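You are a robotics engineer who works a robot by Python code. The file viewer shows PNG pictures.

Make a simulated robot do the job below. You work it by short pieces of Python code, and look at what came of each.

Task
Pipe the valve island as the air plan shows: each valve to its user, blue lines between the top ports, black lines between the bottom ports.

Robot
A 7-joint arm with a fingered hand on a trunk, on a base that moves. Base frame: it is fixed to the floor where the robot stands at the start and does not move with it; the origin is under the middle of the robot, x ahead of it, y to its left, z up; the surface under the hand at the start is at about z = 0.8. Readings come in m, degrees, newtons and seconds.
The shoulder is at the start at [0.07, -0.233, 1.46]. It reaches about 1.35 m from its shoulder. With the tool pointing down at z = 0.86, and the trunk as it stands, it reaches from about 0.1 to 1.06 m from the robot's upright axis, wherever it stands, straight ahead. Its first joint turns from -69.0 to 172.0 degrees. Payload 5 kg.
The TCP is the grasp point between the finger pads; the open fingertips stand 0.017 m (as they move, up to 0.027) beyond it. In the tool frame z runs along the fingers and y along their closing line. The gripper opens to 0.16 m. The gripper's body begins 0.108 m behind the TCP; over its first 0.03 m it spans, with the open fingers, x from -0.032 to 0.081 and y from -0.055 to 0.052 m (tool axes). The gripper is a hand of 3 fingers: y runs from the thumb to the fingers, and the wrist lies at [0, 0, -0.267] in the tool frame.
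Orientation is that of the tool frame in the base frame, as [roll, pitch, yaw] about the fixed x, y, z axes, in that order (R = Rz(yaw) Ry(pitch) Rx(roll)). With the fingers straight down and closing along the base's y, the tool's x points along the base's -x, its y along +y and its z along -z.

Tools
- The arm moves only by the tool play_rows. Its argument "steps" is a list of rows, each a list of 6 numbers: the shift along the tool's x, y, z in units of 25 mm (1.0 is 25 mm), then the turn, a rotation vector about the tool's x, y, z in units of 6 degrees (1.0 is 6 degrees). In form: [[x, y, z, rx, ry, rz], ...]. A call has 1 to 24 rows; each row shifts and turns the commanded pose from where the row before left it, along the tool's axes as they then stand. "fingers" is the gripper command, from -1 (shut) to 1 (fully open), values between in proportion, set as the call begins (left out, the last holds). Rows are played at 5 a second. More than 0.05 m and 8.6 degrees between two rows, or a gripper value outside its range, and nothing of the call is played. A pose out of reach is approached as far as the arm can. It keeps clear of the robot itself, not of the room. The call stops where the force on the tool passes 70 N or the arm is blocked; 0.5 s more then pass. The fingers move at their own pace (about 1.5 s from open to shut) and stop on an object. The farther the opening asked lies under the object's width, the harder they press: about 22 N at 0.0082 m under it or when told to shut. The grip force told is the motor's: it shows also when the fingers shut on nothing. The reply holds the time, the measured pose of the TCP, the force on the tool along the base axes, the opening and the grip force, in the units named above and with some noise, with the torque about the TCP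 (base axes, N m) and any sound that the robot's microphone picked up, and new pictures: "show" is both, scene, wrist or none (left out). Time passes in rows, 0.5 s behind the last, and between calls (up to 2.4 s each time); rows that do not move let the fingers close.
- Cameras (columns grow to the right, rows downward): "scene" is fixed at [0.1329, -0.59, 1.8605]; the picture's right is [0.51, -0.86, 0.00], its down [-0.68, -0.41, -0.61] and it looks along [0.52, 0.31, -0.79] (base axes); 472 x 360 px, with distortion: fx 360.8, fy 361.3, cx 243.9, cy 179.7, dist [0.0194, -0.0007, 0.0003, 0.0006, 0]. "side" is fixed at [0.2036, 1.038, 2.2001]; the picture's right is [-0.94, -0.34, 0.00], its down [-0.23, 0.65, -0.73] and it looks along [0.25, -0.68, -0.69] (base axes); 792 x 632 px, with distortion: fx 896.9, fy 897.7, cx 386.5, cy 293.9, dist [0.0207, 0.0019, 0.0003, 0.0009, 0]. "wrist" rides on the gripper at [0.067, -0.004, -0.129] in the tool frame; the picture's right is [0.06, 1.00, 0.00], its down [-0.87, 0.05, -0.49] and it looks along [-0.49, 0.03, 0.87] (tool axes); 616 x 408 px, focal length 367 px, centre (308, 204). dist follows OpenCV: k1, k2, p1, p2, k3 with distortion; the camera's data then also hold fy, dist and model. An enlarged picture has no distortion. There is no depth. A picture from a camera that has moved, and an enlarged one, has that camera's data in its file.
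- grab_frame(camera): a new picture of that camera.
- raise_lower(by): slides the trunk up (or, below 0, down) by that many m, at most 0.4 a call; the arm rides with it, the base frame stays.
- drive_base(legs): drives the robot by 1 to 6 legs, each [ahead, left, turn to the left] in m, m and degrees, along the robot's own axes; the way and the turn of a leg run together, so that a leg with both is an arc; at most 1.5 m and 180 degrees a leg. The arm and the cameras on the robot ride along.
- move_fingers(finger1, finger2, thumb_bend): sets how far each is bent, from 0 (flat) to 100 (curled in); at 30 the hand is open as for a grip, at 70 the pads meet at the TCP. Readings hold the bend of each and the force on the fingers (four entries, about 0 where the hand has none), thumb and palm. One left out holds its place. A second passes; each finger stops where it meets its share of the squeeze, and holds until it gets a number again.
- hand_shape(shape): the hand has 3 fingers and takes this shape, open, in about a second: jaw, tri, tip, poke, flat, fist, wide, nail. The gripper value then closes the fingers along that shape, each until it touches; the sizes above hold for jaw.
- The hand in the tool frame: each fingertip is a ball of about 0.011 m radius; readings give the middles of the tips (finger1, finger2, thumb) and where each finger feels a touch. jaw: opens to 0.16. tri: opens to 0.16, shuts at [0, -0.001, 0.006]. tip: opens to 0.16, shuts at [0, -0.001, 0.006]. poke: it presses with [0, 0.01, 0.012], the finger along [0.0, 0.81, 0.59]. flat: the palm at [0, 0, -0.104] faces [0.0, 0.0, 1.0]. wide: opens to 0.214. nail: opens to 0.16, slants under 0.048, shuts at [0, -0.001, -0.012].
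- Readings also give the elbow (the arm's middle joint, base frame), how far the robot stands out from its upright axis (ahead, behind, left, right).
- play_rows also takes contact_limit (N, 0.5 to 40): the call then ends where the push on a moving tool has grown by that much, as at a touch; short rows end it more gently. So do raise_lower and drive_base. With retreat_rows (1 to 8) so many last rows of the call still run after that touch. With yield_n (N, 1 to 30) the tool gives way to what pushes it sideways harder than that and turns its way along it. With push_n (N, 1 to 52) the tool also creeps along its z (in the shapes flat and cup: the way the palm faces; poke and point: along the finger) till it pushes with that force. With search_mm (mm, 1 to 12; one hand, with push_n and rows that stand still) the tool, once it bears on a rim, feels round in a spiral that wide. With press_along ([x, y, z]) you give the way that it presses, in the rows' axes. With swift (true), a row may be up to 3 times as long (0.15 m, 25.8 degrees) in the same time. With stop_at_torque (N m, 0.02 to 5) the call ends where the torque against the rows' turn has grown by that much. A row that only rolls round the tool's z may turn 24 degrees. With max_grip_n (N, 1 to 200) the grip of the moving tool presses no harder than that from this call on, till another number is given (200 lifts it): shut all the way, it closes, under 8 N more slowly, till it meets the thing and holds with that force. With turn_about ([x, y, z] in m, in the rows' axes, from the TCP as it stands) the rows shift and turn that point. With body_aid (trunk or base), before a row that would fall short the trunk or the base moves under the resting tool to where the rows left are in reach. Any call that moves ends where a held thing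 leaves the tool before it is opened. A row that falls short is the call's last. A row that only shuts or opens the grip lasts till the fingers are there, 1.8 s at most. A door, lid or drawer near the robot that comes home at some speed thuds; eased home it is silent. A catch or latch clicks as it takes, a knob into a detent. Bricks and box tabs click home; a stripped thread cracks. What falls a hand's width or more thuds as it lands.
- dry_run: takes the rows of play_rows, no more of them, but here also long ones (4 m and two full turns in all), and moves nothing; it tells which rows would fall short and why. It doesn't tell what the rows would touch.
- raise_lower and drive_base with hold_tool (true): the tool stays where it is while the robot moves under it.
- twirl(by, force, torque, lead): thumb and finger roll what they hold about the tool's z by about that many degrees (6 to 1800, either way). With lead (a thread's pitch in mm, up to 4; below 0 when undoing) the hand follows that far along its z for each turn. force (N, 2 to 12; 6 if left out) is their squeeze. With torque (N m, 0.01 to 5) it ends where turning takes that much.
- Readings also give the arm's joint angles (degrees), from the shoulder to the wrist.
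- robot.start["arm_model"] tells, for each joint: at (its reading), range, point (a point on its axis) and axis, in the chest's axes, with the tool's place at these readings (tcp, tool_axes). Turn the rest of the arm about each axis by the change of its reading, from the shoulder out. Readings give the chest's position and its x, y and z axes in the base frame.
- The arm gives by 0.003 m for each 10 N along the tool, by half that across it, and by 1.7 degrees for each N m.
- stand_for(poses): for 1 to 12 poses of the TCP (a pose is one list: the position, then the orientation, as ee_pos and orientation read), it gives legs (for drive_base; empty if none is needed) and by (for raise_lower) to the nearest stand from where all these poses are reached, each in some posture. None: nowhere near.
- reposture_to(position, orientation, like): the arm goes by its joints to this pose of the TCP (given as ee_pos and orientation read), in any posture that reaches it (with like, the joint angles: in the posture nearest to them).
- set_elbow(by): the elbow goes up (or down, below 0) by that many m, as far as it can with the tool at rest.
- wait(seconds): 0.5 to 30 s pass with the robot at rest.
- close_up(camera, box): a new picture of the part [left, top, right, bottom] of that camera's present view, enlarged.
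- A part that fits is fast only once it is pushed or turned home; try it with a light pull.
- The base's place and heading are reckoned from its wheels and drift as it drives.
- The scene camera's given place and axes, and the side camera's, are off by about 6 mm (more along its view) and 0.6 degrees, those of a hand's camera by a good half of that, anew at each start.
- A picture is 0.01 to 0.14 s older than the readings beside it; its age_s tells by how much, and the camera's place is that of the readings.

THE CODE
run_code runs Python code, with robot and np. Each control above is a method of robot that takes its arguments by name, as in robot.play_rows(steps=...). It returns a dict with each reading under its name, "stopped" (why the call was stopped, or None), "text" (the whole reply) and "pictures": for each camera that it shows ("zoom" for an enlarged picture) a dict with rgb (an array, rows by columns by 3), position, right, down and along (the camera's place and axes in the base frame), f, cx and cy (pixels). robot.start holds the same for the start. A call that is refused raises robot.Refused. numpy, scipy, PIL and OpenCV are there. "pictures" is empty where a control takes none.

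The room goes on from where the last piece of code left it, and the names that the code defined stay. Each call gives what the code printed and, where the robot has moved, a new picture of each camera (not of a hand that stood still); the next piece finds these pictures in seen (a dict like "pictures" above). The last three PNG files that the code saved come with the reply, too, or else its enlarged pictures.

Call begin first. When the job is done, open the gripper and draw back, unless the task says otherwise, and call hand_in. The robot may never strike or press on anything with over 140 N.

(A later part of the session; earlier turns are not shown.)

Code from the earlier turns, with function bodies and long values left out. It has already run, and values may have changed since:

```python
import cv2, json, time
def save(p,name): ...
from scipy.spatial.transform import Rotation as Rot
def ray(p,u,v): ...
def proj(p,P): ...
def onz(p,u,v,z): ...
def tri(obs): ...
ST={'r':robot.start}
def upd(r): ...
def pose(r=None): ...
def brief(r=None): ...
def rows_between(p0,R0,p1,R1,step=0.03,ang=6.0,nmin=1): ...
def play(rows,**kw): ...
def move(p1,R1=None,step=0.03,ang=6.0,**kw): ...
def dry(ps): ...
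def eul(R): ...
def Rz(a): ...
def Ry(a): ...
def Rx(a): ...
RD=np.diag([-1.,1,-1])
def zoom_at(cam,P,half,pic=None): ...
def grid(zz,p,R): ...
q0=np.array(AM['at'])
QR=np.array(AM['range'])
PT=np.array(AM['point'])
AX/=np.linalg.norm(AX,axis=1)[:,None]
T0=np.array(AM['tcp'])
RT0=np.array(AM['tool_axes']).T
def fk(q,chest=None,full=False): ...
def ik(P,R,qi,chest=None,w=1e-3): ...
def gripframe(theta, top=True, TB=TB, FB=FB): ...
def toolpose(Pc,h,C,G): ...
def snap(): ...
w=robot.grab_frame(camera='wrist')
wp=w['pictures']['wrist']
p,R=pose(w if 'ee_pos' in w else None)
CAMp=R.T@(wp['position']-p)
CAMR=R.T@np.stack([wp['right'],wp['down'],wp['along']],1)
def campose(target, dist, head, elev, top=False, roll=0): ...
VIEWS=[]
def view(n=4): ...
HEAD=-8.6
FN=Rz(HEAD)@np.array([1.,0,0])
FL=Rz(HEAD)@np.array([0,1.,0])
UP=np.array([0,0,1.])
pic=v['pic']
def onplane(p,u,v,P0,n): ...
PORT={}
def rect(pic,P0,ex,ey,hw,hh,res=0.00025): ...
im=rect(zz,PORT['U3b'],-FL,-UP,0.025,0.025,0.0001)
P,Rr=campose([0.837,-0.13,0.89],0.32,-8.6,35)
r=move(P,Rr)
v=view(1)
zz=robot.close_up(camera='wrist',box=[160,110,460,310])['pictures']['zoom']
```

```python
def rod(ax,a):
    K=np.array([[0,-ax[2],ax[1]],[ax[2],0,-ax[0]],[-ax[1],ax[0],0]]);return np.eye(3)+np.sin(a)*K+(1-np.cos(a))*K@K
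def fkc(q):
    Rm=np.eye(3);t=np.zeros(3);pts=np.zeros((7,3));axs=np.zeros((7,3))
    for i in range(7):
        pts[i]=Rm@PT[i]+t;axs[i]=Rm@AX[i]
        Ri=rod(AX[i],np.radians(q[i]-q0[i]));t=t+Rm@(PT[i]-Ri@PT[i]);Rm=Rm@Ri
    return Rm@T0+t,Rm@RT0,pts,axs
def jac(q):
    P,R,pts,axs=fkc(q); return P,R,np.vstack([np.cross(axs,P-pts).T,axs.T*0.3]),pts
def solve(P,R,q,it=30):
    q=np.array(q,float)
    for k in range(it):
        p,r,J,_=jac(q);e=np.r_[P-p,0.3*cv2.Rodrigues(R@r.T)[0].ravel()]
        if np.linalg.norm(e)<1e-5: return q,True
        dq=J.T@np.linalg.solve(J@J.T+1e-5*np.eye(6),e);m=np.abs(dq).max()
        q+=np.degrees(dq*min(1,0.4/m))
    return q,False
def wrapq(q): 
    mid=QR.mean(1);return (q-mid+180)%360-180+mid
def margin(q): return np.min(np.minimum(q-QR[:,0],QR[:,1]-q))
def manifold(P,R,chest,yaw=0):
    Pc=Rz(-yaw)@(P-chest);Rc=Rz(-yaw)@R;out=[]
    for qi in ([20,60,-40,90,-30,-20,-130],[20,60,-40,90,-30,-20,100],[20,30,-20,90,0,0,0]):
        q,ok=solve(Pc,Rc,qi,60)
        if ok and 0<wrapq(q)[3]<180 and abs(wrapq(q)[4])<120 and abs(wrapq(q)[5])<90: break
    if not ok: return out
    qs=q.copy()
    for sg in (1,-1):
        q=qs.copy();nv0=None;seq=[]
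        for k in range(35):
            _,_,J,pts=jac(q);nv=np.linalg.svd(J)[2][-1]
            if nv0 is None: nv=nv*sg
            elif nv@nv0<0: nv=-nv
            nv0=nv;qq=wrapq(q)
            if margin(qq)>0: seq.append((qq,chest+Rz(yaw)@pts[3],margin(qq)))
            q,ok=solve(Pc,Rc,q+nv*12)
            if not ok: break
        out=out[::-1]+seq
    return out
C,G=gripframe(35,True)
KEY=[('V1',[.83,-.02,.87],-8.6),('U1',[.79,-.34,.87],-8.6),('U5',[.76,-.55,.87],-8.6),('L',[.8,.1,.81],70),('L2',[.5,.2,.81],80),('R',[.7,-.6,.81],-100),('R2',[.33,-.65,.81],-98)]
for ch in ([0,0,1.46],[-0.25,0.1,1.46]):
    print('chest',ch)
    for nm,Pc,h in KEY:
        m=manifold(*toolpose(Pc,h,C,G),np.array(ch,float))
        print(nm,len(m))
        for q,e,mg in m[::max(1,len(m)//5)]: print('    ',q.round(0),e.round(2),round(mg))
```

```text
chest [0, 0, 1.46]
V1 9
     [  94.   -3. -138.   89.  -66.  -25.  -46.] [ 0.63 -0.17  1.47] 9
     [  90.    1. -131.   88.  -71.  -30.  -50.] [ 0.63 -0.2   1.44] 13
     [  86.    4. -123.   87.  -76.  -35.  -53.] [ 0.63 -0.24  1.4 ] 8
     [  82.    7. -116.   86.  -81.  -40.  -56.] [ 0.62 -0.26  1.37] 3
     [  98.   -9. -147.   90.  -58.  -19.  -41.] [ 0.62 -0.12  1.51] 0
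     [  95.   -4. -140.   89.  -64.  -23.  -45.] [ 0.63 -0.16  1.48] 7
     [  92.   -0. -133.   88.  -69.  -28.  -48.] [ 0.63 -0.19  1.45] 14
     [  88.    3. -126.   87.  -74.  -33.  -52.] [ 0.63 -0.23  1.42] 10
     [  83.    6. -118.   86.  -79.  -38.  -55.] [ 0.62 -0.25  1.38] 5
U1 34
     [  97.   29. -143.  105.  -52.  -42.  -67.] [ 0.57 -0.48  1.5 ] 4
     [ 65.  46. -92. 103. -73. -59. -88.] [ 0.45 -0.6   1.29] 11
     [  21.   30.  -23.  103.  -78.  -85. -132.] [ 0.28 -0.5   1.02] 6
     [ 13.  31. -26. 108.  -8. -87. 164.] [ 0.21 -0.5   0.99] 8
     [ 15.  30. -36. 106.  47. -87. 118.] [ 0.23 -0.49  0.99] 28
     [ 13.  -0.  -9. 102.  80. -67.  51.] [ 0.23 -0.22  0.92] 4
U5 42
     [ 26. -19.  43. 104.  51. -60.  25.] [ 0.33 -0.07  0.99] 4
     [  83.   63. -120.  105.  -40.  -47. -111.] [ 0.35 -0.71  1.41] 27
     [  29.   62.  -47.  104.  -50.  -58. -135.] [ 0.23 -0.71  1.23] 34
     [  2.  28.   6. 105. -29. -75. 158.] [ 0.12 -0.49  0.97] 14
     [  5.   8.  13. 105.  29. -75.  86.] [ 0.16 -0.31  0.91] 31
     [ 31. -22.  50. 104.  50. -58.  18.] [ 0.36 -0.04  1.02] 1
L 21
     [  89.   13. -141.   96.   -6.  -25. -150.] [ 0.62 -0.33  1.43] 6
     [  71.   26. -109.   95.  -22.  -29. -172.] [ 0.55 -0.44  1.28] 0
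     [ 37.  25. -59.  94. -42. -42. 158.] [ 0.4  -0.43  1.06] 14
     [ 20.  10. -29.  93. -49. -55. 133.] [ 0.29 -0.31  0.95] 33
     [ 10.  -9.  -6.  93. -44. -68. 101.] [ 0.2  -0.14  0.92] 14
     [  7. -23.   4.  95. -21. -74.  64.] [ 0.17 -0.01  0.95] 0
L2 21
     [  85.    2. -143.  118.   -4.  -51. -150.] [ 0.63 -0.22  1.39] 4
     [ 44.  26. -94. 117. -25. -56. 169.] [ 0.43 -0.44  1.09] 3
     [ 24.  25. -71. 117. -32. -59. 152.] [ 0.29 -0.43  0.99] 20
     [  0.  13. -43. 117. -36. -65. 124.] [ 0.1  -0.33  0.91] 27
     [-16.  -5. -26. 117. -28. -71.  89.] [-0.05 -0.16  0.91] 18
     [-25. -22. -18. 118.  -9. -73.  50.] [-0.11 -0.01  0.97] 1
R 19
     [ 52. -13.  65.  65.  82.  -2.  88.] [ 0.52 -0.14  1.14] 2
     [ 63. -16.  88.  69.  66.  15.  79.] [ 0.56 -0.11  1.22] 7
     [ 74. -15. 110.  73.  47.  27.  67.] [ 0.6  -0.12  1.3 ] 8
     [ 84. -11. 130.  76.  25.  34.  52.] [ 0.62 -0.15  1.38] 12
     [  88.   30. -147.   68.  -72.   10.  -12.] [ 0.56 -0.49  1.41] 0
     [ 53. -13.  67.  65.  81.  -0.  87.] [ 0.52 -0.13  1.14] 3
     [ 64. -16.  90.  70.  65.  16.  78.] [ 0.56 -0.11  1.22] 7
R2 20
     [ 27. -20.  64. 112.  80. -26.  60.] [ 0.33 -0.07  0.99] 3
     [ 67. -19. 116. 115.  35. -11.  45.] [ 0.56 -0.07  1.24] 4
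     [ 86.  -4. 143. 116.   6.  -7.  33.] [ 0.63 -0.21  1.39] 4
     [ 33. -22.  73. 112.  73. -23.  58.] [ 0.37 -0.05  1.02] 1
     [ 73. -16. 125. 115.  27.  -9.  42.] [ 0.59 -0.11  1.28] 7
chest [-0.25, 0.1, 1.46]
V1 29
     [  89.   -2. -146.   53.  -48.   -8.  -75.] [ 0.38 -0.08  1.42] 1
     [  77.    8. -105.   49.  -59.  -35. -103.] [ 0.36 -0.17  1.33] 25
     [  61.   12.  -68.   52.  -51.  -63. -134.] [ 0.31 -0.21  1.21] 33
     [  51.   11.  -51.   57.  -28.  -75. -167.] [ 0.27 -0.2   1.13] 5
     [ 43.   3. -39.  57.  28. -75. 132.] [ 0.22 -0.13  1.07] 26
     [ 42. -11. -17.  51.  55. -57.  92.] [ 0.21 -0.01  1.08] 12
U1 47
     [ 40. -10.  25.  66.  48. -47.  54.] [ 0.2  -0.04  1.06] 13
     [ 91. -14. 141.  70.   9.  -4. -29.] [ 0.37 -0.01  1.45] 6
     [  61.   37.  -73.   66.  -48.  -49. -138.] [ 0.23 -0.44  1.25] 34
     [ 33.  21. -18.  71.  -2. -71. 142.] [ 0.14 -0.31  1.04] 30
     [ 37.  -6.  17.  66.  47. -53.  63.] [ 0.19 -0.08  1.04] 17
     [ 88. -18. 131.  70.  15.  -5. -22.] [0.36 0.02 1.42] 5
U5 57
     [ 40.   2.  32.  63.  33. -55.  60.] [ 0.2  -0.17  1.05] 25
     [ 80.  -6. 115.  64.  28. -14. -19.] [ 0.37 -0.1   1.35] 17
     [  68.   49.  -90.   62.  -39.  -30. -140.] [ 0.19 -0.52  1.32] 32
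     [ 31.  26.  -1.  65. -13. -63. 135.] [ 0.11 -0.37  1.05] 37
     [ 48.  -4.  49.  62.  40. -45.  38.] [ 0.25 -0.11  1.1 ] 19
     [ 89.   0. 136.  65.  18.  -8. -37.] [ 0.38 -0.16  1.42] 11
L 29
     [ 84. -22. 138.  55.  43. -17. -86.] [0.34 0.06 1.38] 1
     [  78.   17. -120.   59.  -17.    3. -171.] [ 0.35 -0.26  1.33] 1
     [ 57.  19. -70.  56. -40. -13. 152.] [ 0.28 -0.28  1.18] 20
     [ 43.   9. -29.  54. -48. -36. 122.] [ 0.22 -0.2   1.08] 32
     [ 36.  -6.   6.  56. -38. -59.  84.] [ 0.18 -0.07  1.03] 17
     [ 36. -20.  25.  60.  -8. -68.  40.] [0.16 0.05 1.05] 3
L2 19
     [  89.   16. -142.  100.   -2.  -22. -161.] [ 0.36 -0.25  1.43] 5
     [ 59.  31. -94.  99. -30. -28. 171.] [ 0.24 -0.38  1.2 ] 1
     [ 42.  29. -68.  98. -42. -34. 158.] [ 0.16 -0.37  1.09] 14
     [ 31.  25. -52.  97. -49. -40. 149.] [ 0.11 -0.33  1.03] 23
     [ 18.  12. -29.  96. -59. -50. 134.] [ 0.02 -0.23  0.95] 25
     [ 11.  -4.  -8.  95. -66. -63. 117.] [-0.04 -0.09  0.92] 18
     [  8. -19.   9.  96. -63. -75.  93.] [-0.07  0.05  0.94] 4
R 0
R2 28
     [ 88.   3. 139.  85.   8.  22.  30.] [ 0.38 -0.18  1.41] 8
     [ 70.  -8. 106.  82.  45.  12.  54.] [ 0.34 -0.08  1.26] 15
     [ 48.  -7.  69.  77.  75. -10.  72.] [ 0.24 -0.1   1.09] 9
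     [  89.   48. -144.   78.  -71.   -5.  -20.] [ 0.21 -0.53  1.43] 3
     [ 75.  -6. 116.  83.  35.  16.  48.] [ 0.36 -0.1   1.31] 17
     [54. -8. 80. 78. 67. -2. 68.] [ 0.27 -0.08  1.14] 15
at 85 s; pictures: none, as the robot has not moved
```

```python
TB2=np.array([0,-0.019,0.0048]);FB2=np.array([0.015,0.017,0.0064])
PTS=dict(cam=[.067,-.004,-.129],camh=[.085,0,-.11],wrist=[0,0,-.267],f2k=[-.015,.037,-.04],f2k2=[-.015,-.003,-.033],tk=[0,-.050,-.042],tk2=[0,-.038,-.012],f1k=[.015,.052,-.045],f1k2=[.015,.038,-.01])
for top in (True,False):
  for th in (25,32):
    C,G=gripframe(th,top,TB2,FB2);print(top,th,{k:tuple((G.T@(np.array(pt)-C)*1000).round(0).astype(int).tolist()) for k,pt in PTS.items()})
t0=time.time()
for nmv,(C,G) in dict(lean=gripframe(32,True),level=gripframe(32,True,TB2,FB2)).items():
  for ch in ([0,0,1.46],[-0.1,0,1.46],[-0.1,-0.15,1.46],[-0.1,0.15,1.46],[-0.1,0,1.54],[-0.1,0,1.3]):
    s=''
    for nm,Pc,h in KEY:
        m=manifold(*toolpose(Pc,h,C,G),np.array(ch,float))
        mp=[x for x in m if x[0][6]>-60];mn=[x for x in m if x[0][6]<60]
        s+=f" {nm}:{max([x[2] for x in mp],default=-1):.0f}/{max([x[2] for x in mn],default=-1):.0f}"
    print(nmv,ch,s)
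print(time.time()-t0)
```

```text
True 25 {'cam': (-6, -15, 146), 'camh': (15, -26, 136), 'wrist': (-122, 13, 244), 'f2k': (-52, -25, 27), 'f2k2': (-34, 12, 26), 'tk': (-8, 50, 46), 'tk2': (0, 38, 18), 'f1k': (-34, -50, 42), 'f1k2': (-15, -38, 12)}
True 32 {'cam': (-24, -15, 144), 'camh': (-2, -26, 137), 'wrist': (-150, 13, 227), 'f2k': (-55, -25, 21), 'f2k2': (-37, 12, 22), 'tk': (-14, 50, 45), 'tk2': (-2, 38, 17), 'f1k': (-39, -50, 38), 'f1k2': (-16, -38, 10)}
False 25 {'cam': (-108, 15, 99), 'camh': (-114, 26, 76), 'wrist': (-108, -13, 250), 'f2k': (12, 25, 57), 'f2k2': (2, -12, 43), 'tk': (-30, -50, 36), 'tk2': (-13, -38, 11), 'f1k': (-10, 50, 53), 'f1k2': (0, 38, 19)}
False 32 {'cam': (-119, 15, 85), 'camh': (-122, 26, 61), 'wrist': (-138, -13, 235), 'f2k': (5, 25, 58), 'f2k2': (-3, -12, 43), 'tk': (-34, -50, 32), 'tk2': (-15, -38, 10), 'f1k': (-17, 50, 52), 'f1k2': (-2, 38, 19)}
lean [0, 0, 1.46]  V1:15/15 U1:7/21 U5:35/36 L:32/14 L2:27/17 R:14/14 R2:13/13
lean [-0.1, 0, 1.46]  V1:22/22 U1:31/25 U5:37/37 L:34/13 L2:33/15 R:18/18 R2:14/14
lean [-0.1, -0.15, 1.46]  V1:19/20 U1:23/22 U5:32/28 L:26/20 L2:26/22 R:9/6 R2:5/5
lean [-0.1, 0.15, 1.46]  V1:26/22 U1:37/33 U5:43/41 L:28/9 L2:25/4 R:22/21 R2:24/24
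lean [-0.1, 0, 1.54]  V1:28/32 U1:39/31 U5:42/44 L:36/12 L2:39/11 R:17/18 R2:13/13
lean [-0.1, 0, 1.3]  V1:13/13 U1:-1/19 U5:8/25 L:9/19 L2:-1/24 R:15/15 R2:13/13
level [0, 0, 1.46]  V1:25/24 U1:30/36 U5:24/40 L:15/14 L2:6/15 R:13/13 R2:13/13
level [-0.1, 0, 1.46]  V1:29/27 U1:31/38 U5:32/43 L:20/14 L2:10/15 R:13/13 R2:12/12
level [-0.1, -0.15, 1.46]  V1:21/26 U1:32/31 U5:30/41 L:25/16 L2:15/21 R:9/9 R2:5/5
level [-0.1, 0.15, 1.46]  V1:32/32 U1:33/43 U5:38/34 L:21/6 L2:12/5 R:23/23 R2:22/22
level [-0.1, 0, 1.54]  V1:28/34 U1:33/44 U5:34/41 L:28/11 L2:23/11 R:16/20 R2:15/15
level [-0.1, 0, 1.3]  V1:4/23 U1:-1/29 U5:14/34 L:4/18 L2:-1/23 R:12/12 R2:12/12
8.654161214828491
at 85 s; pictures: none, as the robot has not moved
```

```python
for nmv,(C,G) in dict(level38F=gripframe(38,False,TB2,FB2),level30T=gripframe(30,True,TB2,FB2)).items():
  for ch in ([0,0,1.46],[-0.1,0,1.5],[-0.1,-0.15,1.5],[-0.1,0.12,1.5]):
    s=''
    for nm,Pc,h in KEY:
        m=manifold(*toolpose(Pc,h,C,G),np.array(ch,float))
        b=max(m,key=lambda x:x[2]) if m else None
        s+=f" {nm}:{b[2]:.0f}" if b else f" {nm}:--"
        if ch==[-0.1,0.12,1.5]:
            print(nm)
            for q,e,mg in m[::max(1,len(m)//6)]: print('    ',q.round(0),e.round(2),round(mg))
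    print(nmv,ch,s)
```

```text
level38F [0, 0, 1.46]  V1:36 U1:36 U5:41 L:48 L2:32 R:8 R2:11
level38F [-0.1, 0, 1.5]  V1:44 U1:50 U5:55 L:43 L2:45 R:12 R2:9
level38F [-0.1, -0.15, 1.5]  V1:32 U1:49 U5:48 L:30 L2:33 R:3 R2:3
V1
     [  95.   16. -145.   89.  -28.  -31.  101.] [ 0.51 -0.24  1.52] 2
     [  78.   30. -113.   88.  -38.  -42.   78.] [ 0.46 -0.36  1.39] 34
     [ 57.  34. -79.  87. -42. -52.  54.] [ 0.38 -0.39  1.24] 42
     [ 37.  28. -49.  88. -37. -63.  25.] [ 0.3  -0.35  1.11] 47
     [ 25.  18. -30.  89. -18. -69. -10.] [ 0.22 -0.26  1.03] 41
     [ 20.  10. -22.  90.   1. -71. -37.] [ 0.19 -0.19  0.99] 33
     [ 17.  -3. -11.  89.  25. -68. -75.] [ 0.17 -0.07  0.98] 20
     [  20.  -21.    7.   88.   40.  -59. -111.] [0.18 0.09 1.02] 2
U1
     [ 74. -22. 107.  89.  41. -46. 158.] [0.48 0.08 1.34] 1
     [  88.   52. -133.   91.  -16.  -26.   62.] [ 0.34 -0.53  1.47] 14
     [ 46.  57. -68.  90. -32. -35.  35.] [ 0.22 -0.56  1.28] 52
     [ 17.  34.  -9.  89. -43. -52.  -2.] [ 0.14 -0.42  1.07] 41
     [ 16.   5.  23.  90. -28. -68. -53.] [ 0.16 -0.17  0.98] 28
     [  27.  -14.   41.   91.   16.  -70. -118.] [0.24 0.01 1.02] 9
     [ 85. -16. 125.  89.  37. -39. 144.] [0.51 0.02 1.43] 7
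U5
     [ 59.  -6.  85.  77.  49. -61. 168.] [ 0.45 -0.09  1.21] 4
     [  93.   60. -145.   81.   -5.  -10.   55.] [ 0.27 -0.58  1.49] 2
     [ 40.  66. -61.  80. -29. -18.  25.] [ 0.15 -0.6   1.32] 55
     [ 14.  38.   8.  77. -50. -41. -14.] [ 0.11 -0.46  1.09] 34
     [ 29.   3.  53.  80. -26. -73. -88.] [ 0.26 -0.16  1.02] 26
     [  48.   -6.   71.   79.   38.  -69. -169.] [ 0.39 -0.08  1.14] 3
     [ 93.  15. 143.  79.  39. -26. 112.] [ 0.51 -0.27  1.5 ] 4
L
     [ 80. -22. 128.  61.  68. -23.  83.] [0.49 0.08 1.39] 1
     [  80.   24. -128.   71.  -11.   16.   10.] [ 0.48 -0.31  1.39] 19
     [ 62.  29. -88.  68. -40.   7. -16.] [ 0.42 -0.34  1.26] 44
     [ 44.  22. -46.  63. -62. -14. -38.] [ 0.35 -0.29  1.14] 22
     [ 35.   9. -14.  59. -75. -38. -54.] [ 0.32 -0.19  1.07] 9
     [ 34.  -9.  25.  57. -80. -72. -76.] [ 0.31 -0.03  1.06] 4
     [  34.  -22.   43.   66.  -52.  -90. -114.] [0.29 0.08 1.08] 1
L2
     [  86.   21. -143.  105.    2.   -9.   12.] [ 0.5  -0.28  1.44] 4
     [  78.   28. -129.  105.  -11.  -10.    4.] [ 0.46 -0.35  1.37] 18
     [  68.   34. -113.  105.  -22.  -11.   -3.] [ 0.41 -0.39  1.31] 34
     [ 56.  36. -96. 104. -33. -14.  -9.] [ 0.36 -0.41  1.24] 40
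     [ 45.  36. -79. 104. -43. -17. -15.] [ 0.31 -0.41  1.17] 40
     [ 34.  33. -63. 103. -54. -22. -21.] [ 0.25 -0.38  1.11] 30
     [ 24.  27. -46. 102. -64. -28. -27.] [ 0.2  -0.34  1.04] 20
     [ 19.  23. -39. 101. -70. -31. -30.] [ 0.17 -0.31  1.02] 14
     [ 13.  14. -24. 100. -82. -40. -34.] [ 0.13 -0.23  0.98] 2
R
     [ 35.  11.  12.  51.  77. -54. -61.] [ 0.31 -0.22  1.08] 7
     [  62.   -8.   90.   61.   47.    7. -105.] [ 0.46 -0.07  1.24] 15
     [  76.   40. -122.   55.  -68.  -20.  146.] [ 0.4  -0.44  1.38] 16
     [ 43.  41. -41.  52. -75. -72. 112.] [ 0.29 -0.45  1.2 ] 9
     [ 25.  34. -16.  66.  -4. -91.  36.] [ 0.2  -0.41  1.09] 24
     [ 32.  21. -10.  53.  74. -75. -44.] [ 0.28 -0.3   1.08] 10
R2
     [  8.  -1.  42. 101.  75. -54. -93.] [ 0.07 -0.12  0.95] 9
     [ 16.  74. -52. 100. -77. -56. 146.] [ 0.04 -0.64  1.34] 7
     [ 45.  76. -89. 101. -71. -50. 151.] [ 0.09 -0.64  1.39] 13
     [  81.   72. -135.  102.  -63.  -44.  158.] [ 0.16 -0.63  1.45] 12
     [  70.   -7.  123.  105.   19.  -23. -138.] [ 0.49 -0.07  1.29] 16
     [  41.  -15.   86.  104.   46.  -33. -117.] [0.33 0.   1.09] 8
     [ 13.  -5.  49. 101.  70. -49. -97.] [ 0.12 -0.08  0.96] 14
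level38F [-0.1, 0.12, 1.5]  V1:49 U1:54 U5:59 L:49 L2:40 R:28 R2:17
level30T [0, 0, 1.46]  V1:23 U1:35 U5:41 L:14 L2:15 R:13 R2:14
level30T [-0.1, 0, 1.5]  V1:30 U1:40 U5:42 L:23 L2:15 R:14 R2:14
level30T [-0.1, -0.15, 1.5]  V1:26 U1:34 U5:42 L:23 L2:20 R:13 R2:8
V1
     [  95.   13. -144.   85.  -36.  -21.  -74.] [ 0.52 -0.21  1.52] 3
     [  74.   27. -103.   83.  -54.  -39.  -99.] [ 0.46 -0.33  1.36] 30
     [  49.   27.  -61.   82.  -62.  -59. -125.] [ 0.37 -0.33  1.18] 22
     [  34.   19.  -35.   83.  -52.  -74. -155.] [ 0.29 -0.27  1.07] 17
     [ 23.   9. -24.  87.   1. -80. 144.] [ 0.22 -0.18  1.  ] 28
     [ 22.   0. -20.  85.  40. -77. 101.] [ 0.21 -0.1   1.  ] 23
     [ 24. -19.   2.  82.  61. -61.  58.] [0.22 0.07 1.03] 4
U1
     [ 31. -14.  36.  86.  52. -67.  33.] [0.28 0.01 1.05] 9
     [ 96.  -7. 145.  89.  25. -21. -49.] [ 0.53 -0.05  1.53] 2
     [  56.   54.  -78.   87.  -45.  -35. -133.] [ 0.27 -0.54  1.31] 39
     [  23.   37.  -17.   86.  -56.  -57. -166.] [ 0.18 -0.43  1.1 ] 6
     [ 17.   4.  18.  90.  -5. -78. 109.] [ 0.17 -0.16  0.98] 27
     [ 30. -13.  33.  87.  50. -69.  37.] [ 0.27 -0.01  1.04] 10
U5
     [ 37.  -2.  50.  79.  40. -73.  31.] [ 0.32 -0.11  1.07] 21
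     [ 75.  -4. 107.  77.  51. -36. -35.] [ 0.51 -0.11  1.35] 19
     [  78.   64. -114.   80.  -28.  -14. -134.] [ 0.24 -0.59  1.43] 33
     [  31.   59.  -39.   78.  -47.  -29. -160.] [ 0.15 -0.57  1.25] 12
     [ 22.  12.  37.  79. -33. -75. 117.] [ 0.2  -0.24  1.01] 35
     [ 35.  -1.  48.  79.  35. -74.  37.] [ 0.31 -0.12  1.05] 22
     [ 72.  -5. 102.  77.  53. -39. -30.] [ 0.5  -0.1   1.32] 18
L
     [  88.  -22.  144.   70.   52.  -12. -103.] [0.5  0.08 1.45] 1
     [ 61.  28. -87.  72. -45.  -5. 166.] [ 0.42 -0.34  1.26] 6
     [ 45.  23. -53.  68. -60. -22. 149.] [ 0.36 -0.3   1.15] 23
     [ 33.   7. -12.  65. -74. -51. 127.] [ 0.3  -0.17  1.05] 10
     [ 29. -12.  21.  67. -68. -79.  96.] [ 0.27 -0.01  1.04] 11
     [ 27. -20.  27.  74. -29. -87.  54.] [0.24 0.07 1.04] 3
L2
     [  87.   19. -142.  108.   -7.  -18. -164.] [ 0.5  -0.26  1.45] 5
     [  78.   27. -127.  108.  -19.  -20. -172.] [ 0.47 -0.33  1.37] 0
     [ 44.  34. -77. 106. -50. -29. 169.] [ 0.31 -0.39  1.16] 3
     [ 38.  33. -69. 106. -55. -32. 166.] [ 0.28 -0.38  1.12] 6
     [ 27.  28. -53. 105. -65. -37. 160.] [ 0.22 -0.34  1.06] 12
     [ 18.  20. -37. 104. -75. -44. 154.] [ 0.16 -0.28  1.  ] 9
R
     [ 55.  -1.  67.  49.  68. -11.  91.] [ 0.44 -0.14  1.2 ] 16
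     [ 81.   3. 133.  61.  20.  26.  43.] [ 0.52 -0.16  1.39] 14
     [ 65.  42. -91.  46. -75. -29. -50.] [ 0.37 -0.45  1.32] 9
     [ 41.  36. -21.  46. -74. -79. -81.] [ 0.3  -0.42  1.17] 10
     [  27.   29.   -7.   62.   -4.  -93. -151.] [ 0.23 -0.38  1.08] 21
     [ 38.  16.   2.  44.  77. -71. 125.] [ 0.33 -0.27  1.1 ] 7
     [57. -1. 73. 50. 66. -7. 88.] [ 0.45 -0.13  1.21] 18
R2
     [ 31.  -9.  69.  99.  71. -40.  62.] [ 0.27 -0.05  1.03] 13
     [ 60.  -9. 106. 101.  44. -23.  44.] [ 0.45 -0.05  1.22] 14
     [ 85.   7. 139. 103.  12. -14.  23.] [ 0.52 -0.2   1.43] 8
     [  67.   76. -112.   99.  -65.  -36.  -31.] [ 0.12 -0.64  1.43] 19
     [ 30.  76. -66.  98. -73. -42. -36.] [ 0.06 -0.64  1.37] 11
     [  3.  70. -30.  97. -82. -50. -41.] [ 0.01 -0.63  1.3 ] 2
     [ 41. -11.  81. 100.  62. -34.  57.] [ 0.34 -0.04  1.08] 12
level30T [-0.1, 0.12, 1.5]  V1:33 U1:43 U5:37 L:23 L2:14 R:26 R2:20
at 85 s; pictures: none, as the robot has not moved
```

```python
def chest(): 
    r=ST['r'];CA=np.array(r['chest axes']).T
    return np.array(r['chest position']),float(np.degrees(np.arctan2(CA[1,0],CA[0,0])))
def bestq(P,R,near=None,wn=0.15):
    c,yw=chest();m=manifold(np.array(P),R,c,yw)
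    if not m: return None
    return max(m,key=lambda x:min(x[2],35)-(0 if near is None else wn*np.abs(x[0]-near).max()))
def repost(P,R,q):
    r=upd(robot.reposture_to(position=[float(x) for x in P],orientation=eul(R),like=[float(x) for x in q])); return r
p,R=pose()
r=move(p+np.array([-0.15,-0.1,0.15]),R); brief()
P,Rr=campose([-0.3,-0.1,0.2],1.35,140,52)
b=bestq(P,Rr,np.array(ST['r']['joint angles']));print(P,eul(Rr),b)
p,R=pose();print(bestq(p,R))
```

```text
t 87.0 p [0.5684, -0.3162, 1.0919] o [178.3, 25.3, 167.6] F [-0.4, 0.0, -1.1] gap 0.158 g 0.0 q [-49.5, 135.0, 29.0, 144.4, -51.3, -30.9, 94.5] stop None
[ 0.2713 -0.5788  1.145 ] [179.60233937071678, 8.371070110145542, -43.55435325946981] (array([  50.7498,  115.4008,  -59.3497,  139.8536,  -77.0472,   14.0218, -107.2904]), array([-0.0793, -0.7521,  1.6134]), np.float64(4.146437245726958))
(array([ 122.7767,   53.2035, -139.6272,  143.8448,  -60.8305,  -30.8993,   92.6697]), array([ 0.3872, -0.6657,  1.6336]), np.float64(0.15524346911604425))
at 87 s; pictures: scene, wrist, side
```

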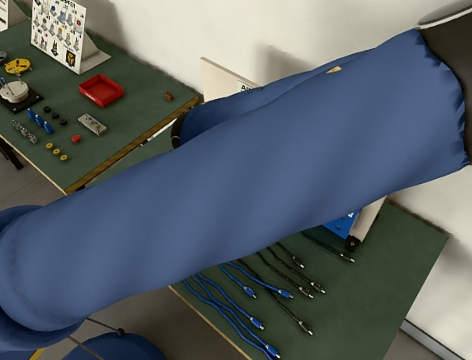

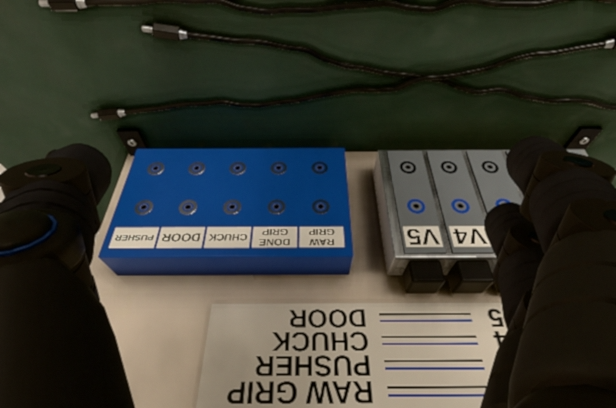

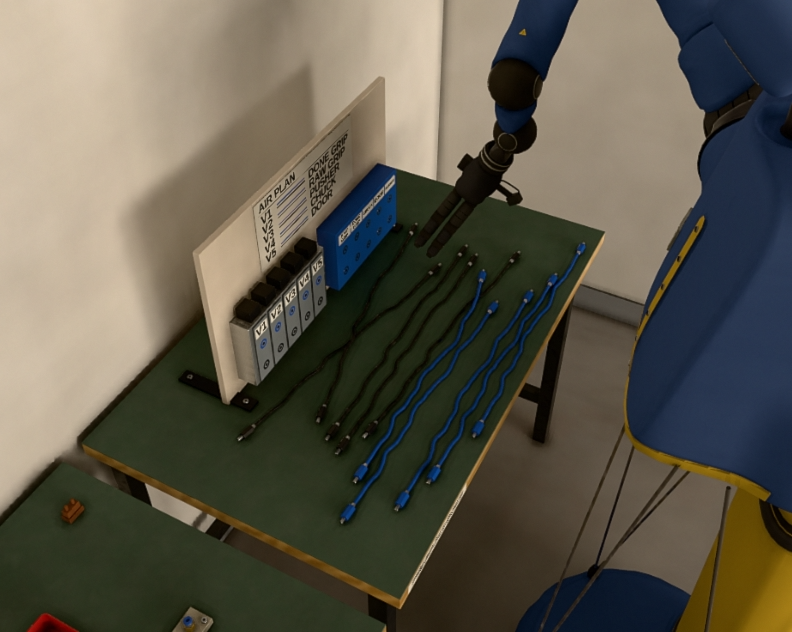

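```python
r=move([0.52,-0.68,1.22],RD); brief()
p,R=pose()
c,yw=chest()
for q,e,mg in manifold(p,R,c,yw)[::3]: print(q.round(0),e.round(2),round(mg))
P,Rr=campose([-0.3,-0.15,0.2],1.5,142,48); print(P,eul(Rr))
for q,e,mg in manifold(P,Rr,c,yw)[::2]: print(q.round(0),e.round(2),round(mg))
```

```text
t 90.0 p [0.5184, -0.6793, 1.2212] o [179.6, 0.0, 179.8] F [0.3, 0.0, 0.2] gap 0.158 g 0.1 q [0.1, 117.4, -10.8, 114.6, -68.6, 20.5, 26.0] stop None
[133.   6. 118. 115.  44.  27.  59.] [ 0.49 -0.32  1.83] 29
[147.  15. 132. 116.  18.  30.  51.] [ 0.38 -0.4   1.9 ] 15
[159.  28. 145. 116. -10.  31.  42.] [ 0.27 -0.51  1.91] 2
[121.   1. 106. 114.  63.  22.  64.] [ 0.56 -0.28  1.74] 21
[137.   8. 121. 115.  37.  28.  57.] [ 0.46 -0.34  1.85] 26
[151.  18. 135. 116.  11.  31.  49.] [ 0.35 -0.43  1.91] 12
[ 0.4173 -0.7098  1.2022] [179.34867587124296, 12.363283319686774, -41.600029228590216]
[ -17.  146.  -40.  115.  -19.   41. -108.] [ 0.23 -0.57  1.89] 1
[  -9.  137.  -34.  114.  -38.   38. -114.] [ 0.16 -0.63  1.85] 10
[  -1.  127.  -29.  113.  -56.   35. -120.] [ 0.11 -0.69  1.79] 20
[   8.  116.  -25.  111.  -74.   29. -124.] [ 0.07 -0.74  1.7 ] 10
at 90 s; pictures: scene, wrist, side
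```

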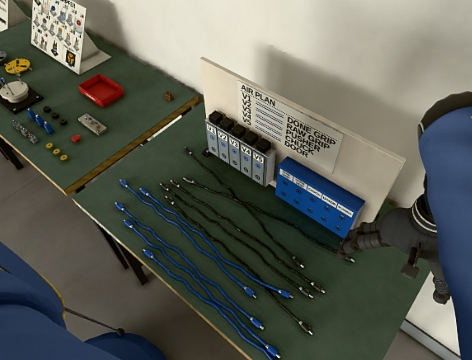

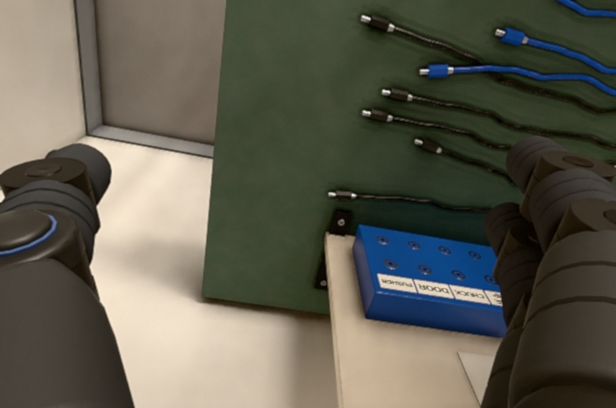

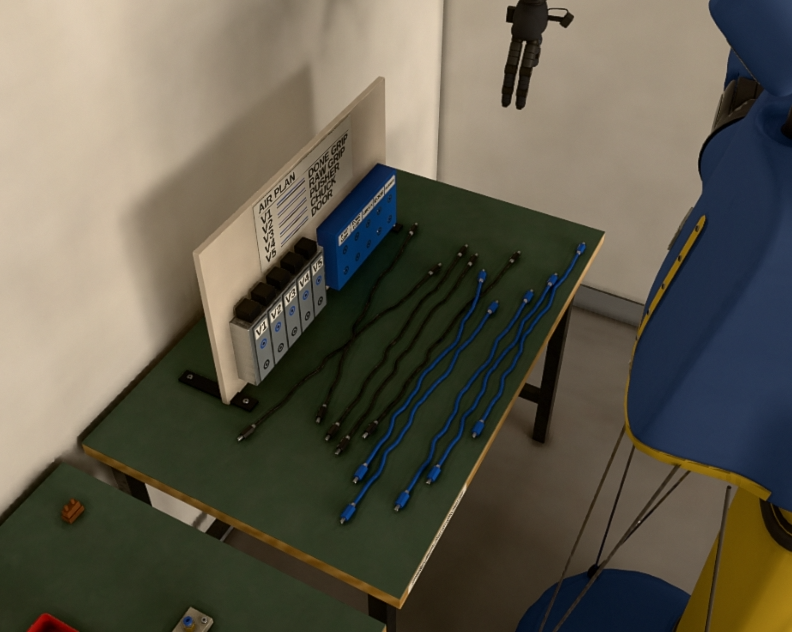

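```python
print(dry([(P,Rr)]))
r=move(P,Rr); brief()
```

```text
every row is in reach
fingertips at the last pose, as now bent (base frame): [[0.368, -0.789, 1.192], [0.346, -0.769, 1.198], [0.478, -0.642, 1.193]]
t 95.3 p [0.4172, -0.7113, 1.1987] o [179.0, 12.4, -41.5] F [-0.2, -0.8, -0.5] gap 0.158 g 0.0 q [-2.4, 130.6, -30.0, 114.4, -51.7, 35.2, -117.8] stop None
at 95 s; pictures: scene, wrist, side
```

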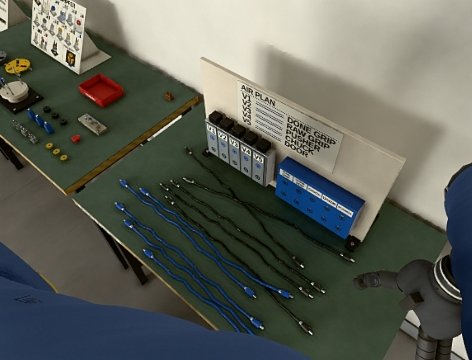

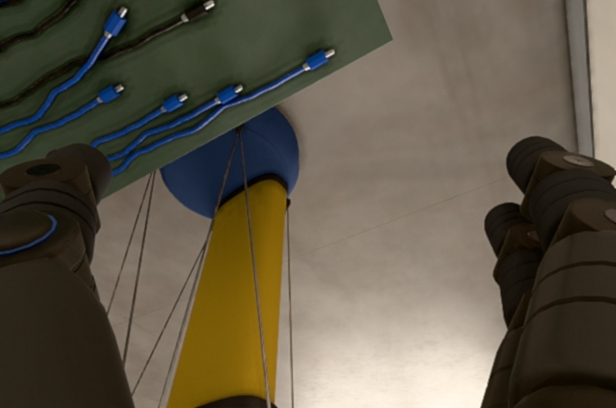

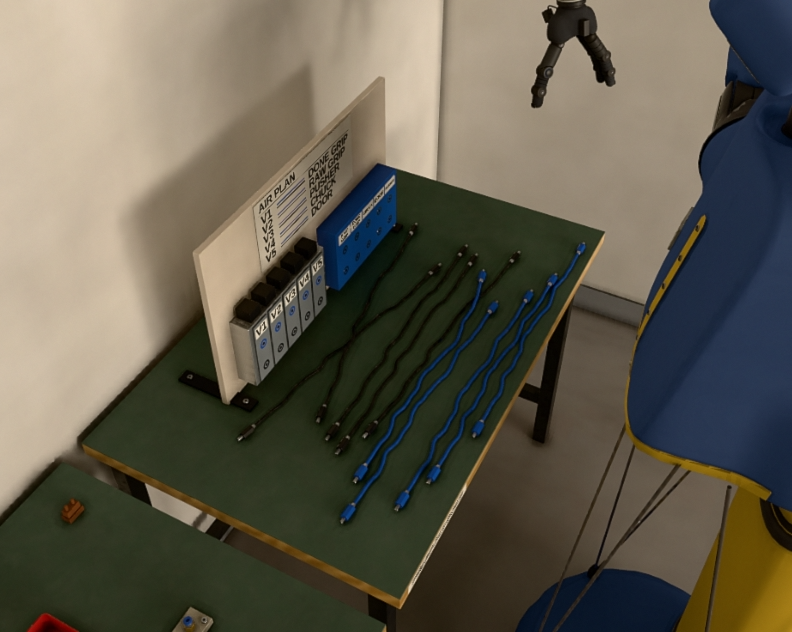

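```python
r=move([0.55,-0.65,1.22],Rz(5)@RD); brief()
r=upd(robot.drive_base(legs=[[-0.12,0.15,0]])); brief(); print(r['robot x, y, heading'],r['chest position'])
r=upd(robot.raise_lower(by=0.04)); brief(); print(r['chest position'],r['trunk travel left (down, up)'])
P,Rr=campose([0.79,-0.44,0.905],0.30,-8.6,25); print(P,eul(Rr))
c,yw=chest()
for q,e,mg in manifold(P,Rr,c,yw)[::3]: print(q.round(0),e.round(2),round(mg))
```

```text
t 100.3 p [0.5511, -0.6504, 1.2224] o [-179.7, 0.3, -175.0] F [-0.8, -0.1, -0.1] gap 0.158 g 0.0 q [-7.6, 119.1, -3.2, 114.5, -66.9, 20.7, 25.1] stop None
t 102.3 p [0.4314, -0.4948, 1.2231] o [-179.6, 0.3, -174.9] F [0.0, 0.1, -0.3] gap 0.158 g 0.0 q [-7.6, 119.1, -3.1, 114.6, -67.0, 20.7, 25.2] stop None
[-0.1197, 0.1558, 0.0] [-0.117, 0.145, 1.4579]
t 103.5 p [0.4343, -0.4979, 1.2606] o [-179.8, 0.2, -174.9] F [0.1, 0.1, -0.4] gap 0.158 g 0.1 q [-7.7, 119.2, -3.2, 114.6, -66.9, 20.8, 25.2] stop None
[-0.1137, 0.1439, 1.4986] [-0.889, 0.051]
[ 0.6499 -0.4193  0.9648] [177.6257917894338, 35.3103853548501, 167.0894536605186]
[ 66. -17.  88. 102.  75. -57. 118.] [0.45 0.05 1.28] 6
[ 83. -13. 111. 104.  62. -46. 107.] [0.5  0.02 1.42] 10
[ 99.  -3. 132. 105.  47. -37.  94.] [ 0.51 -0.08  1.56] 15
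[ 103.   70. -139.  107.  -24.  -27.   36.] [ 0.17 -0.6   1.52] 8
[  82.   75. -112.  106.  -30.  -29.   31.] [ 0.13 -0.61  1.47] 35
[ 60.  76. -85. 106. -35. -31.  27.] [ 0.11 -0.62  1.42] 38
[ 38.  74. -57. 106. -41. -33.  22.] [ 0.09 -0.61  1.37] 38
[ 18.  68. -30. 105. -48. -37.  16.] [ 0.06 -0.59  1.29] 36
[  7.  53.  -5. 104. -60. -45.   6.] [ 0.04 -0.53  1.17] 24
[  7.  41.   9. 103. -70. -52.  -3.] [ 0.04 -0.45  1.09] 14
[ 12.  22.  27. 101. -84. -66. -15.] [ 0.1  -0.31  1.01] 0
at 103 s; pictures: scene, wrist, side
```

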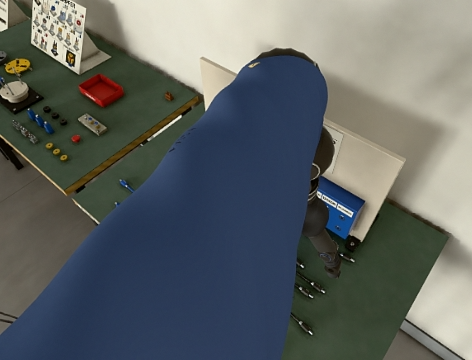

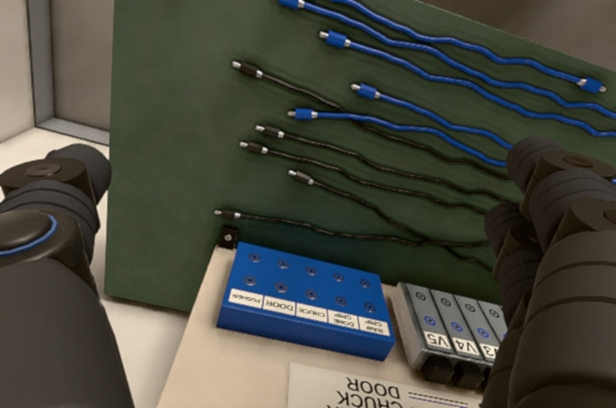

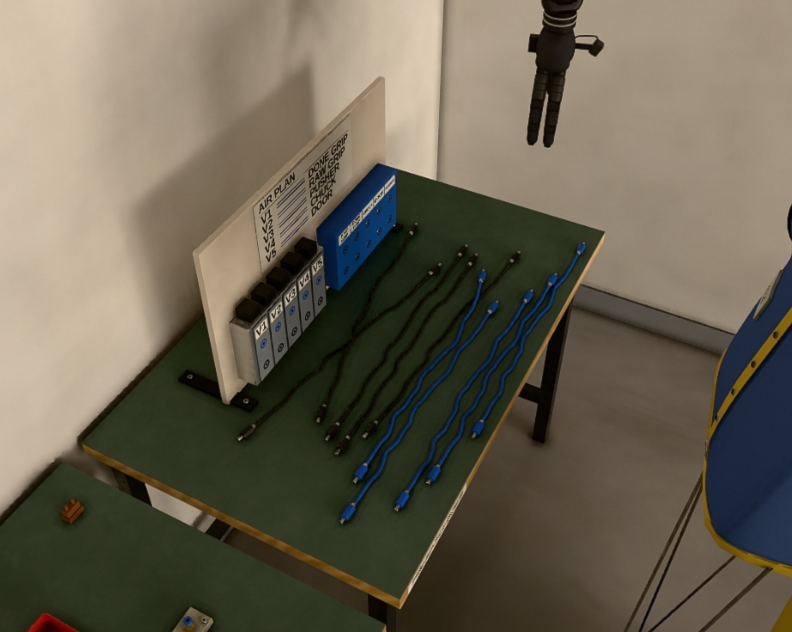

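```python
def jpath(q1,n=8):
    qa=np.array(ST['r']['joint angles'])
    return np.array([fk(qa+(np.array(q1)-qa)*s)[0] for s in np.linspace(0,1,n)])
P2=np.array([0.62,-0.45,1.12])
b=bestq(P2,Rr,np.array([38,74,-57,106,-41,-33,22]));print(b);print(jpath(b[0]))
r=repost(P2,Rr,b[0]);brief();print(r['elbow'],r['text'][:300])
```

```text
(array([ 52.0324,  83.2995, -59.4252, 113.7718, -54.3634, -26.3569,  32.3788]), array([ 0.0446, -0.6344,  1.459 ]), np.float64(29.6366083514349))
[[ 0.432  -0.4891  1.2667]
 [ 0.4337 -0.5242  1.2434]
 [ 0.4424 -0.5446  1.2141]
 [ 0.4605 -0.5501  1.1826]
 [ 0.4885 -0.5414  1.1531]
 [ 0.5258 -0.5199  1.1298]
 [ 0.5702 -0.4878  1.1161]
 [ 0.6189 -0.4476  1.1143]]
t 108.5 p [0.6201, -0.4507, 1.1191] o [177.5, 35.2, 167.0] F [-0.2, 0.4, -0.5] gap 0.158 g 0.0 q [47.8, 82.7, -53.3, 114.5, -56.7, -27.3, 32.9] stop None
[0.0417, -0.6337, 1.4477] t: 108.5
ee_pos: [0.6201, -0.4507, 1.1191]
orientation: [177.5, 35.2, 167.0]
ft_force: [-0.2, 0.4, -0.5]
ft_torque: [0.02, 0.02, -0.01]
finger_gap: 0.158
grasp_force: 0.0
shape: jaw
bend: [30.0, 30.0, 31.0]
finger forces: [0.0, 0.0, 0.0, 0.1, 0.0, 0.0]
fingertips: [[0.0156, 0.0913, 0.0065], [-0.0153
at 108 s; pictures: scene, wrist, side
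```

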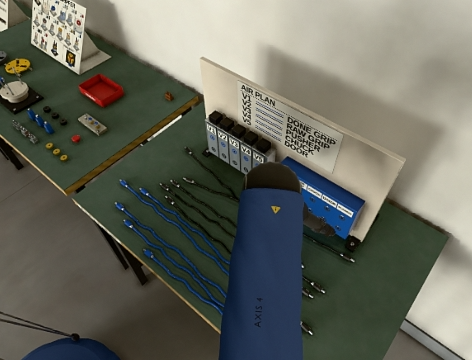

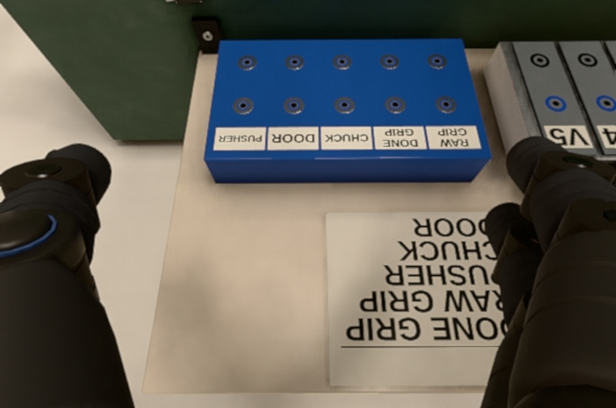

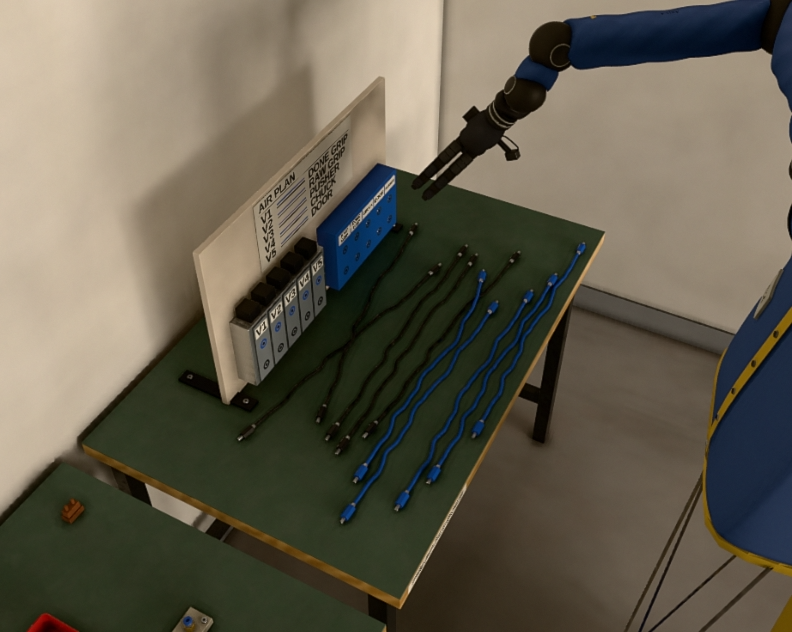

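```python
for i in range(5):
    for rw,z in (('t',0.936),('b',0.876)):
        PORT[f'U{i+1}{rw}']=np.array([0.807,-0.3365,z])-FL*0.052*i
        PORT[f'V{i+1}{rw}']=np.array([0.807,-0.3365,z])+FL*(0.112+0.052*(4-i))
def findport(pic,P0,win=0.018,res=0.0002):
    H,W=pic['rgb'].shape[:2]
    uv=proj(pic,P0)[0]
    if not(8<uv[0]<W-8 and 8<uv[1]<H-8): return None
    im=rect(pic,P0,-FL,-UP,win+0.006,win+0.006,res).astype(np.float32).max(2)
    k=int(round(0.006/res));yy,xx=np.mgrid[-k:k+1,-k:k+1]*res;rr=np.hypot(xx,yy)
    T=np.clip((rr-0.0031)/0.0008,0,1).astype(np.float32);M=(rr<=0.0058).astype(np.float32)
    sc=cv2.matchTemplate(im,T,cv2.TM_CCOEFF_NORMED,mask=M);sc=np.nan_to_num(sc,nan=-1,posinf=-1,neginf=-1)
    j,i=np.unravel_index(sc.argmax(),sc.shape)
    if i==0 or j==0 or i==sc.shape[1]-1 or j==sc.shape[0]-1: return None
    def pk(a,b,c): return 0.5*(a-c)/(a-2*b+c)
    di=pk(*sc[j,i-1:i+2]);dj=pk(*sc[j-1:j+2,i])
    off=np.array([(i+di)*res-win,(j+dj)*res-win])
    X=P0-FL*off[0]-UP*off[1]
    return proj(pic,X)[0],float(sc.max()),X
def box_for(pic,Ps,pad):
    H,W=pic['rgb'].shape[:2];uv=proj(pic,np.array(Ps));lo=uv.min(0)-pad;hi=uv.max(0)+pad
    c=(lo+hi)/2;hw=max((hi-lo)[0]/2,(hi-lo)[1]/2*W/H,W/12);hw=min(hw,W/2);hh=hw*H/W
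    c[0]=np.clip(c[0],hw,W-hw);c[1]=np.clip(c[1],hh,H-hh)
    return [int(round(x)) for x in (c[0]-hw,c[1]-hh,c[0]+hw,c[1]+hh)]
CAL=[]
def calview(names):
    r=upd(robot.wait(seconds=1.0));p,R=pose()
    wp=robot.grab_frame(camera='wrist')['pictures']['wrist']
    zz=robot.close_up(camera='wrist',box=box_for(wp,[PORT[n] for n in names],25))['pictures']['zoom']
    obs={}
    for n in names:
        f=findport(zz,PORT[n])
        if f and f[1]>0.75: obs[n]=f
    CAL.append(dict(p=p,R=R,pic=zz,obs=obs,q=r['joint angles']))
    print(len(obs),'off mm',(np.mean([o[2]-PORT[n] for n,o in obs.items()],0)*1000).round(1) if obs else None,r['joint angles'])
UN=[n for n in PORT if n[0]=='U'];VN=[n for n in PORT if n[0]=='V']
calview(UN)
UC=np.mean([PORT[n] for n in UN],0);VC=np.mean([PORT[n] for n in VN],0)
for d,h,e,ro in [(0.30,-8.6,25,0),(0.30,-35,30,0),(0.32,-8.6,45,20),(0.30,20,30,-20),(0.27,-8.6,15,0)]:
    P,Rr=campose(UC,d,h,e,roll=ro); r=move(P,Rr); print((pose()[0]-P).round(4),end=' '); calview(UN)
save(CAL[-1]['pic'],'a.png')
```

```text
10 off mm [ 0.4  2.5 -1.2] [47.8, 82.7, -53.3, 114.5, -56.6, -27.3, 32.8]
[-0.0014 -0.0026  0.0005] 10 off mm [ 0.   0.2 -0.5] [42.8, 74.6, -62.1, 106.8, -41.6, -34.2, 24.7]
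[0.0008 0.0015 0.0011] 10 off mm [ 0.4  2.5 -0.9] [51.5, 59.0, -60.5, 101.7, -76.4, -48.1, 68.7]
[ 0.0004 -0.0001 -0.0003] 10 off mm [ 0.2  1.6 -2.3] [50.5, 68.6, -52.5, 94.0, -70.7, -12.6, 44.8]
[0.0006 0.0002 0.0003] 10 off mm [0.3 1.7 0.9] [42.3, 77.1, -59.1, 98.1, -41.5, -18.2, -23.7]
[ 0.     -0.0016  0.    ] 10 off mm [0.3 1.8 0.2] [33.1, 73.4, -60.8, 105.0, -18.7, -37.5, 10.8]
at 124 s; pictures: scene, wrist, side, a.png
```

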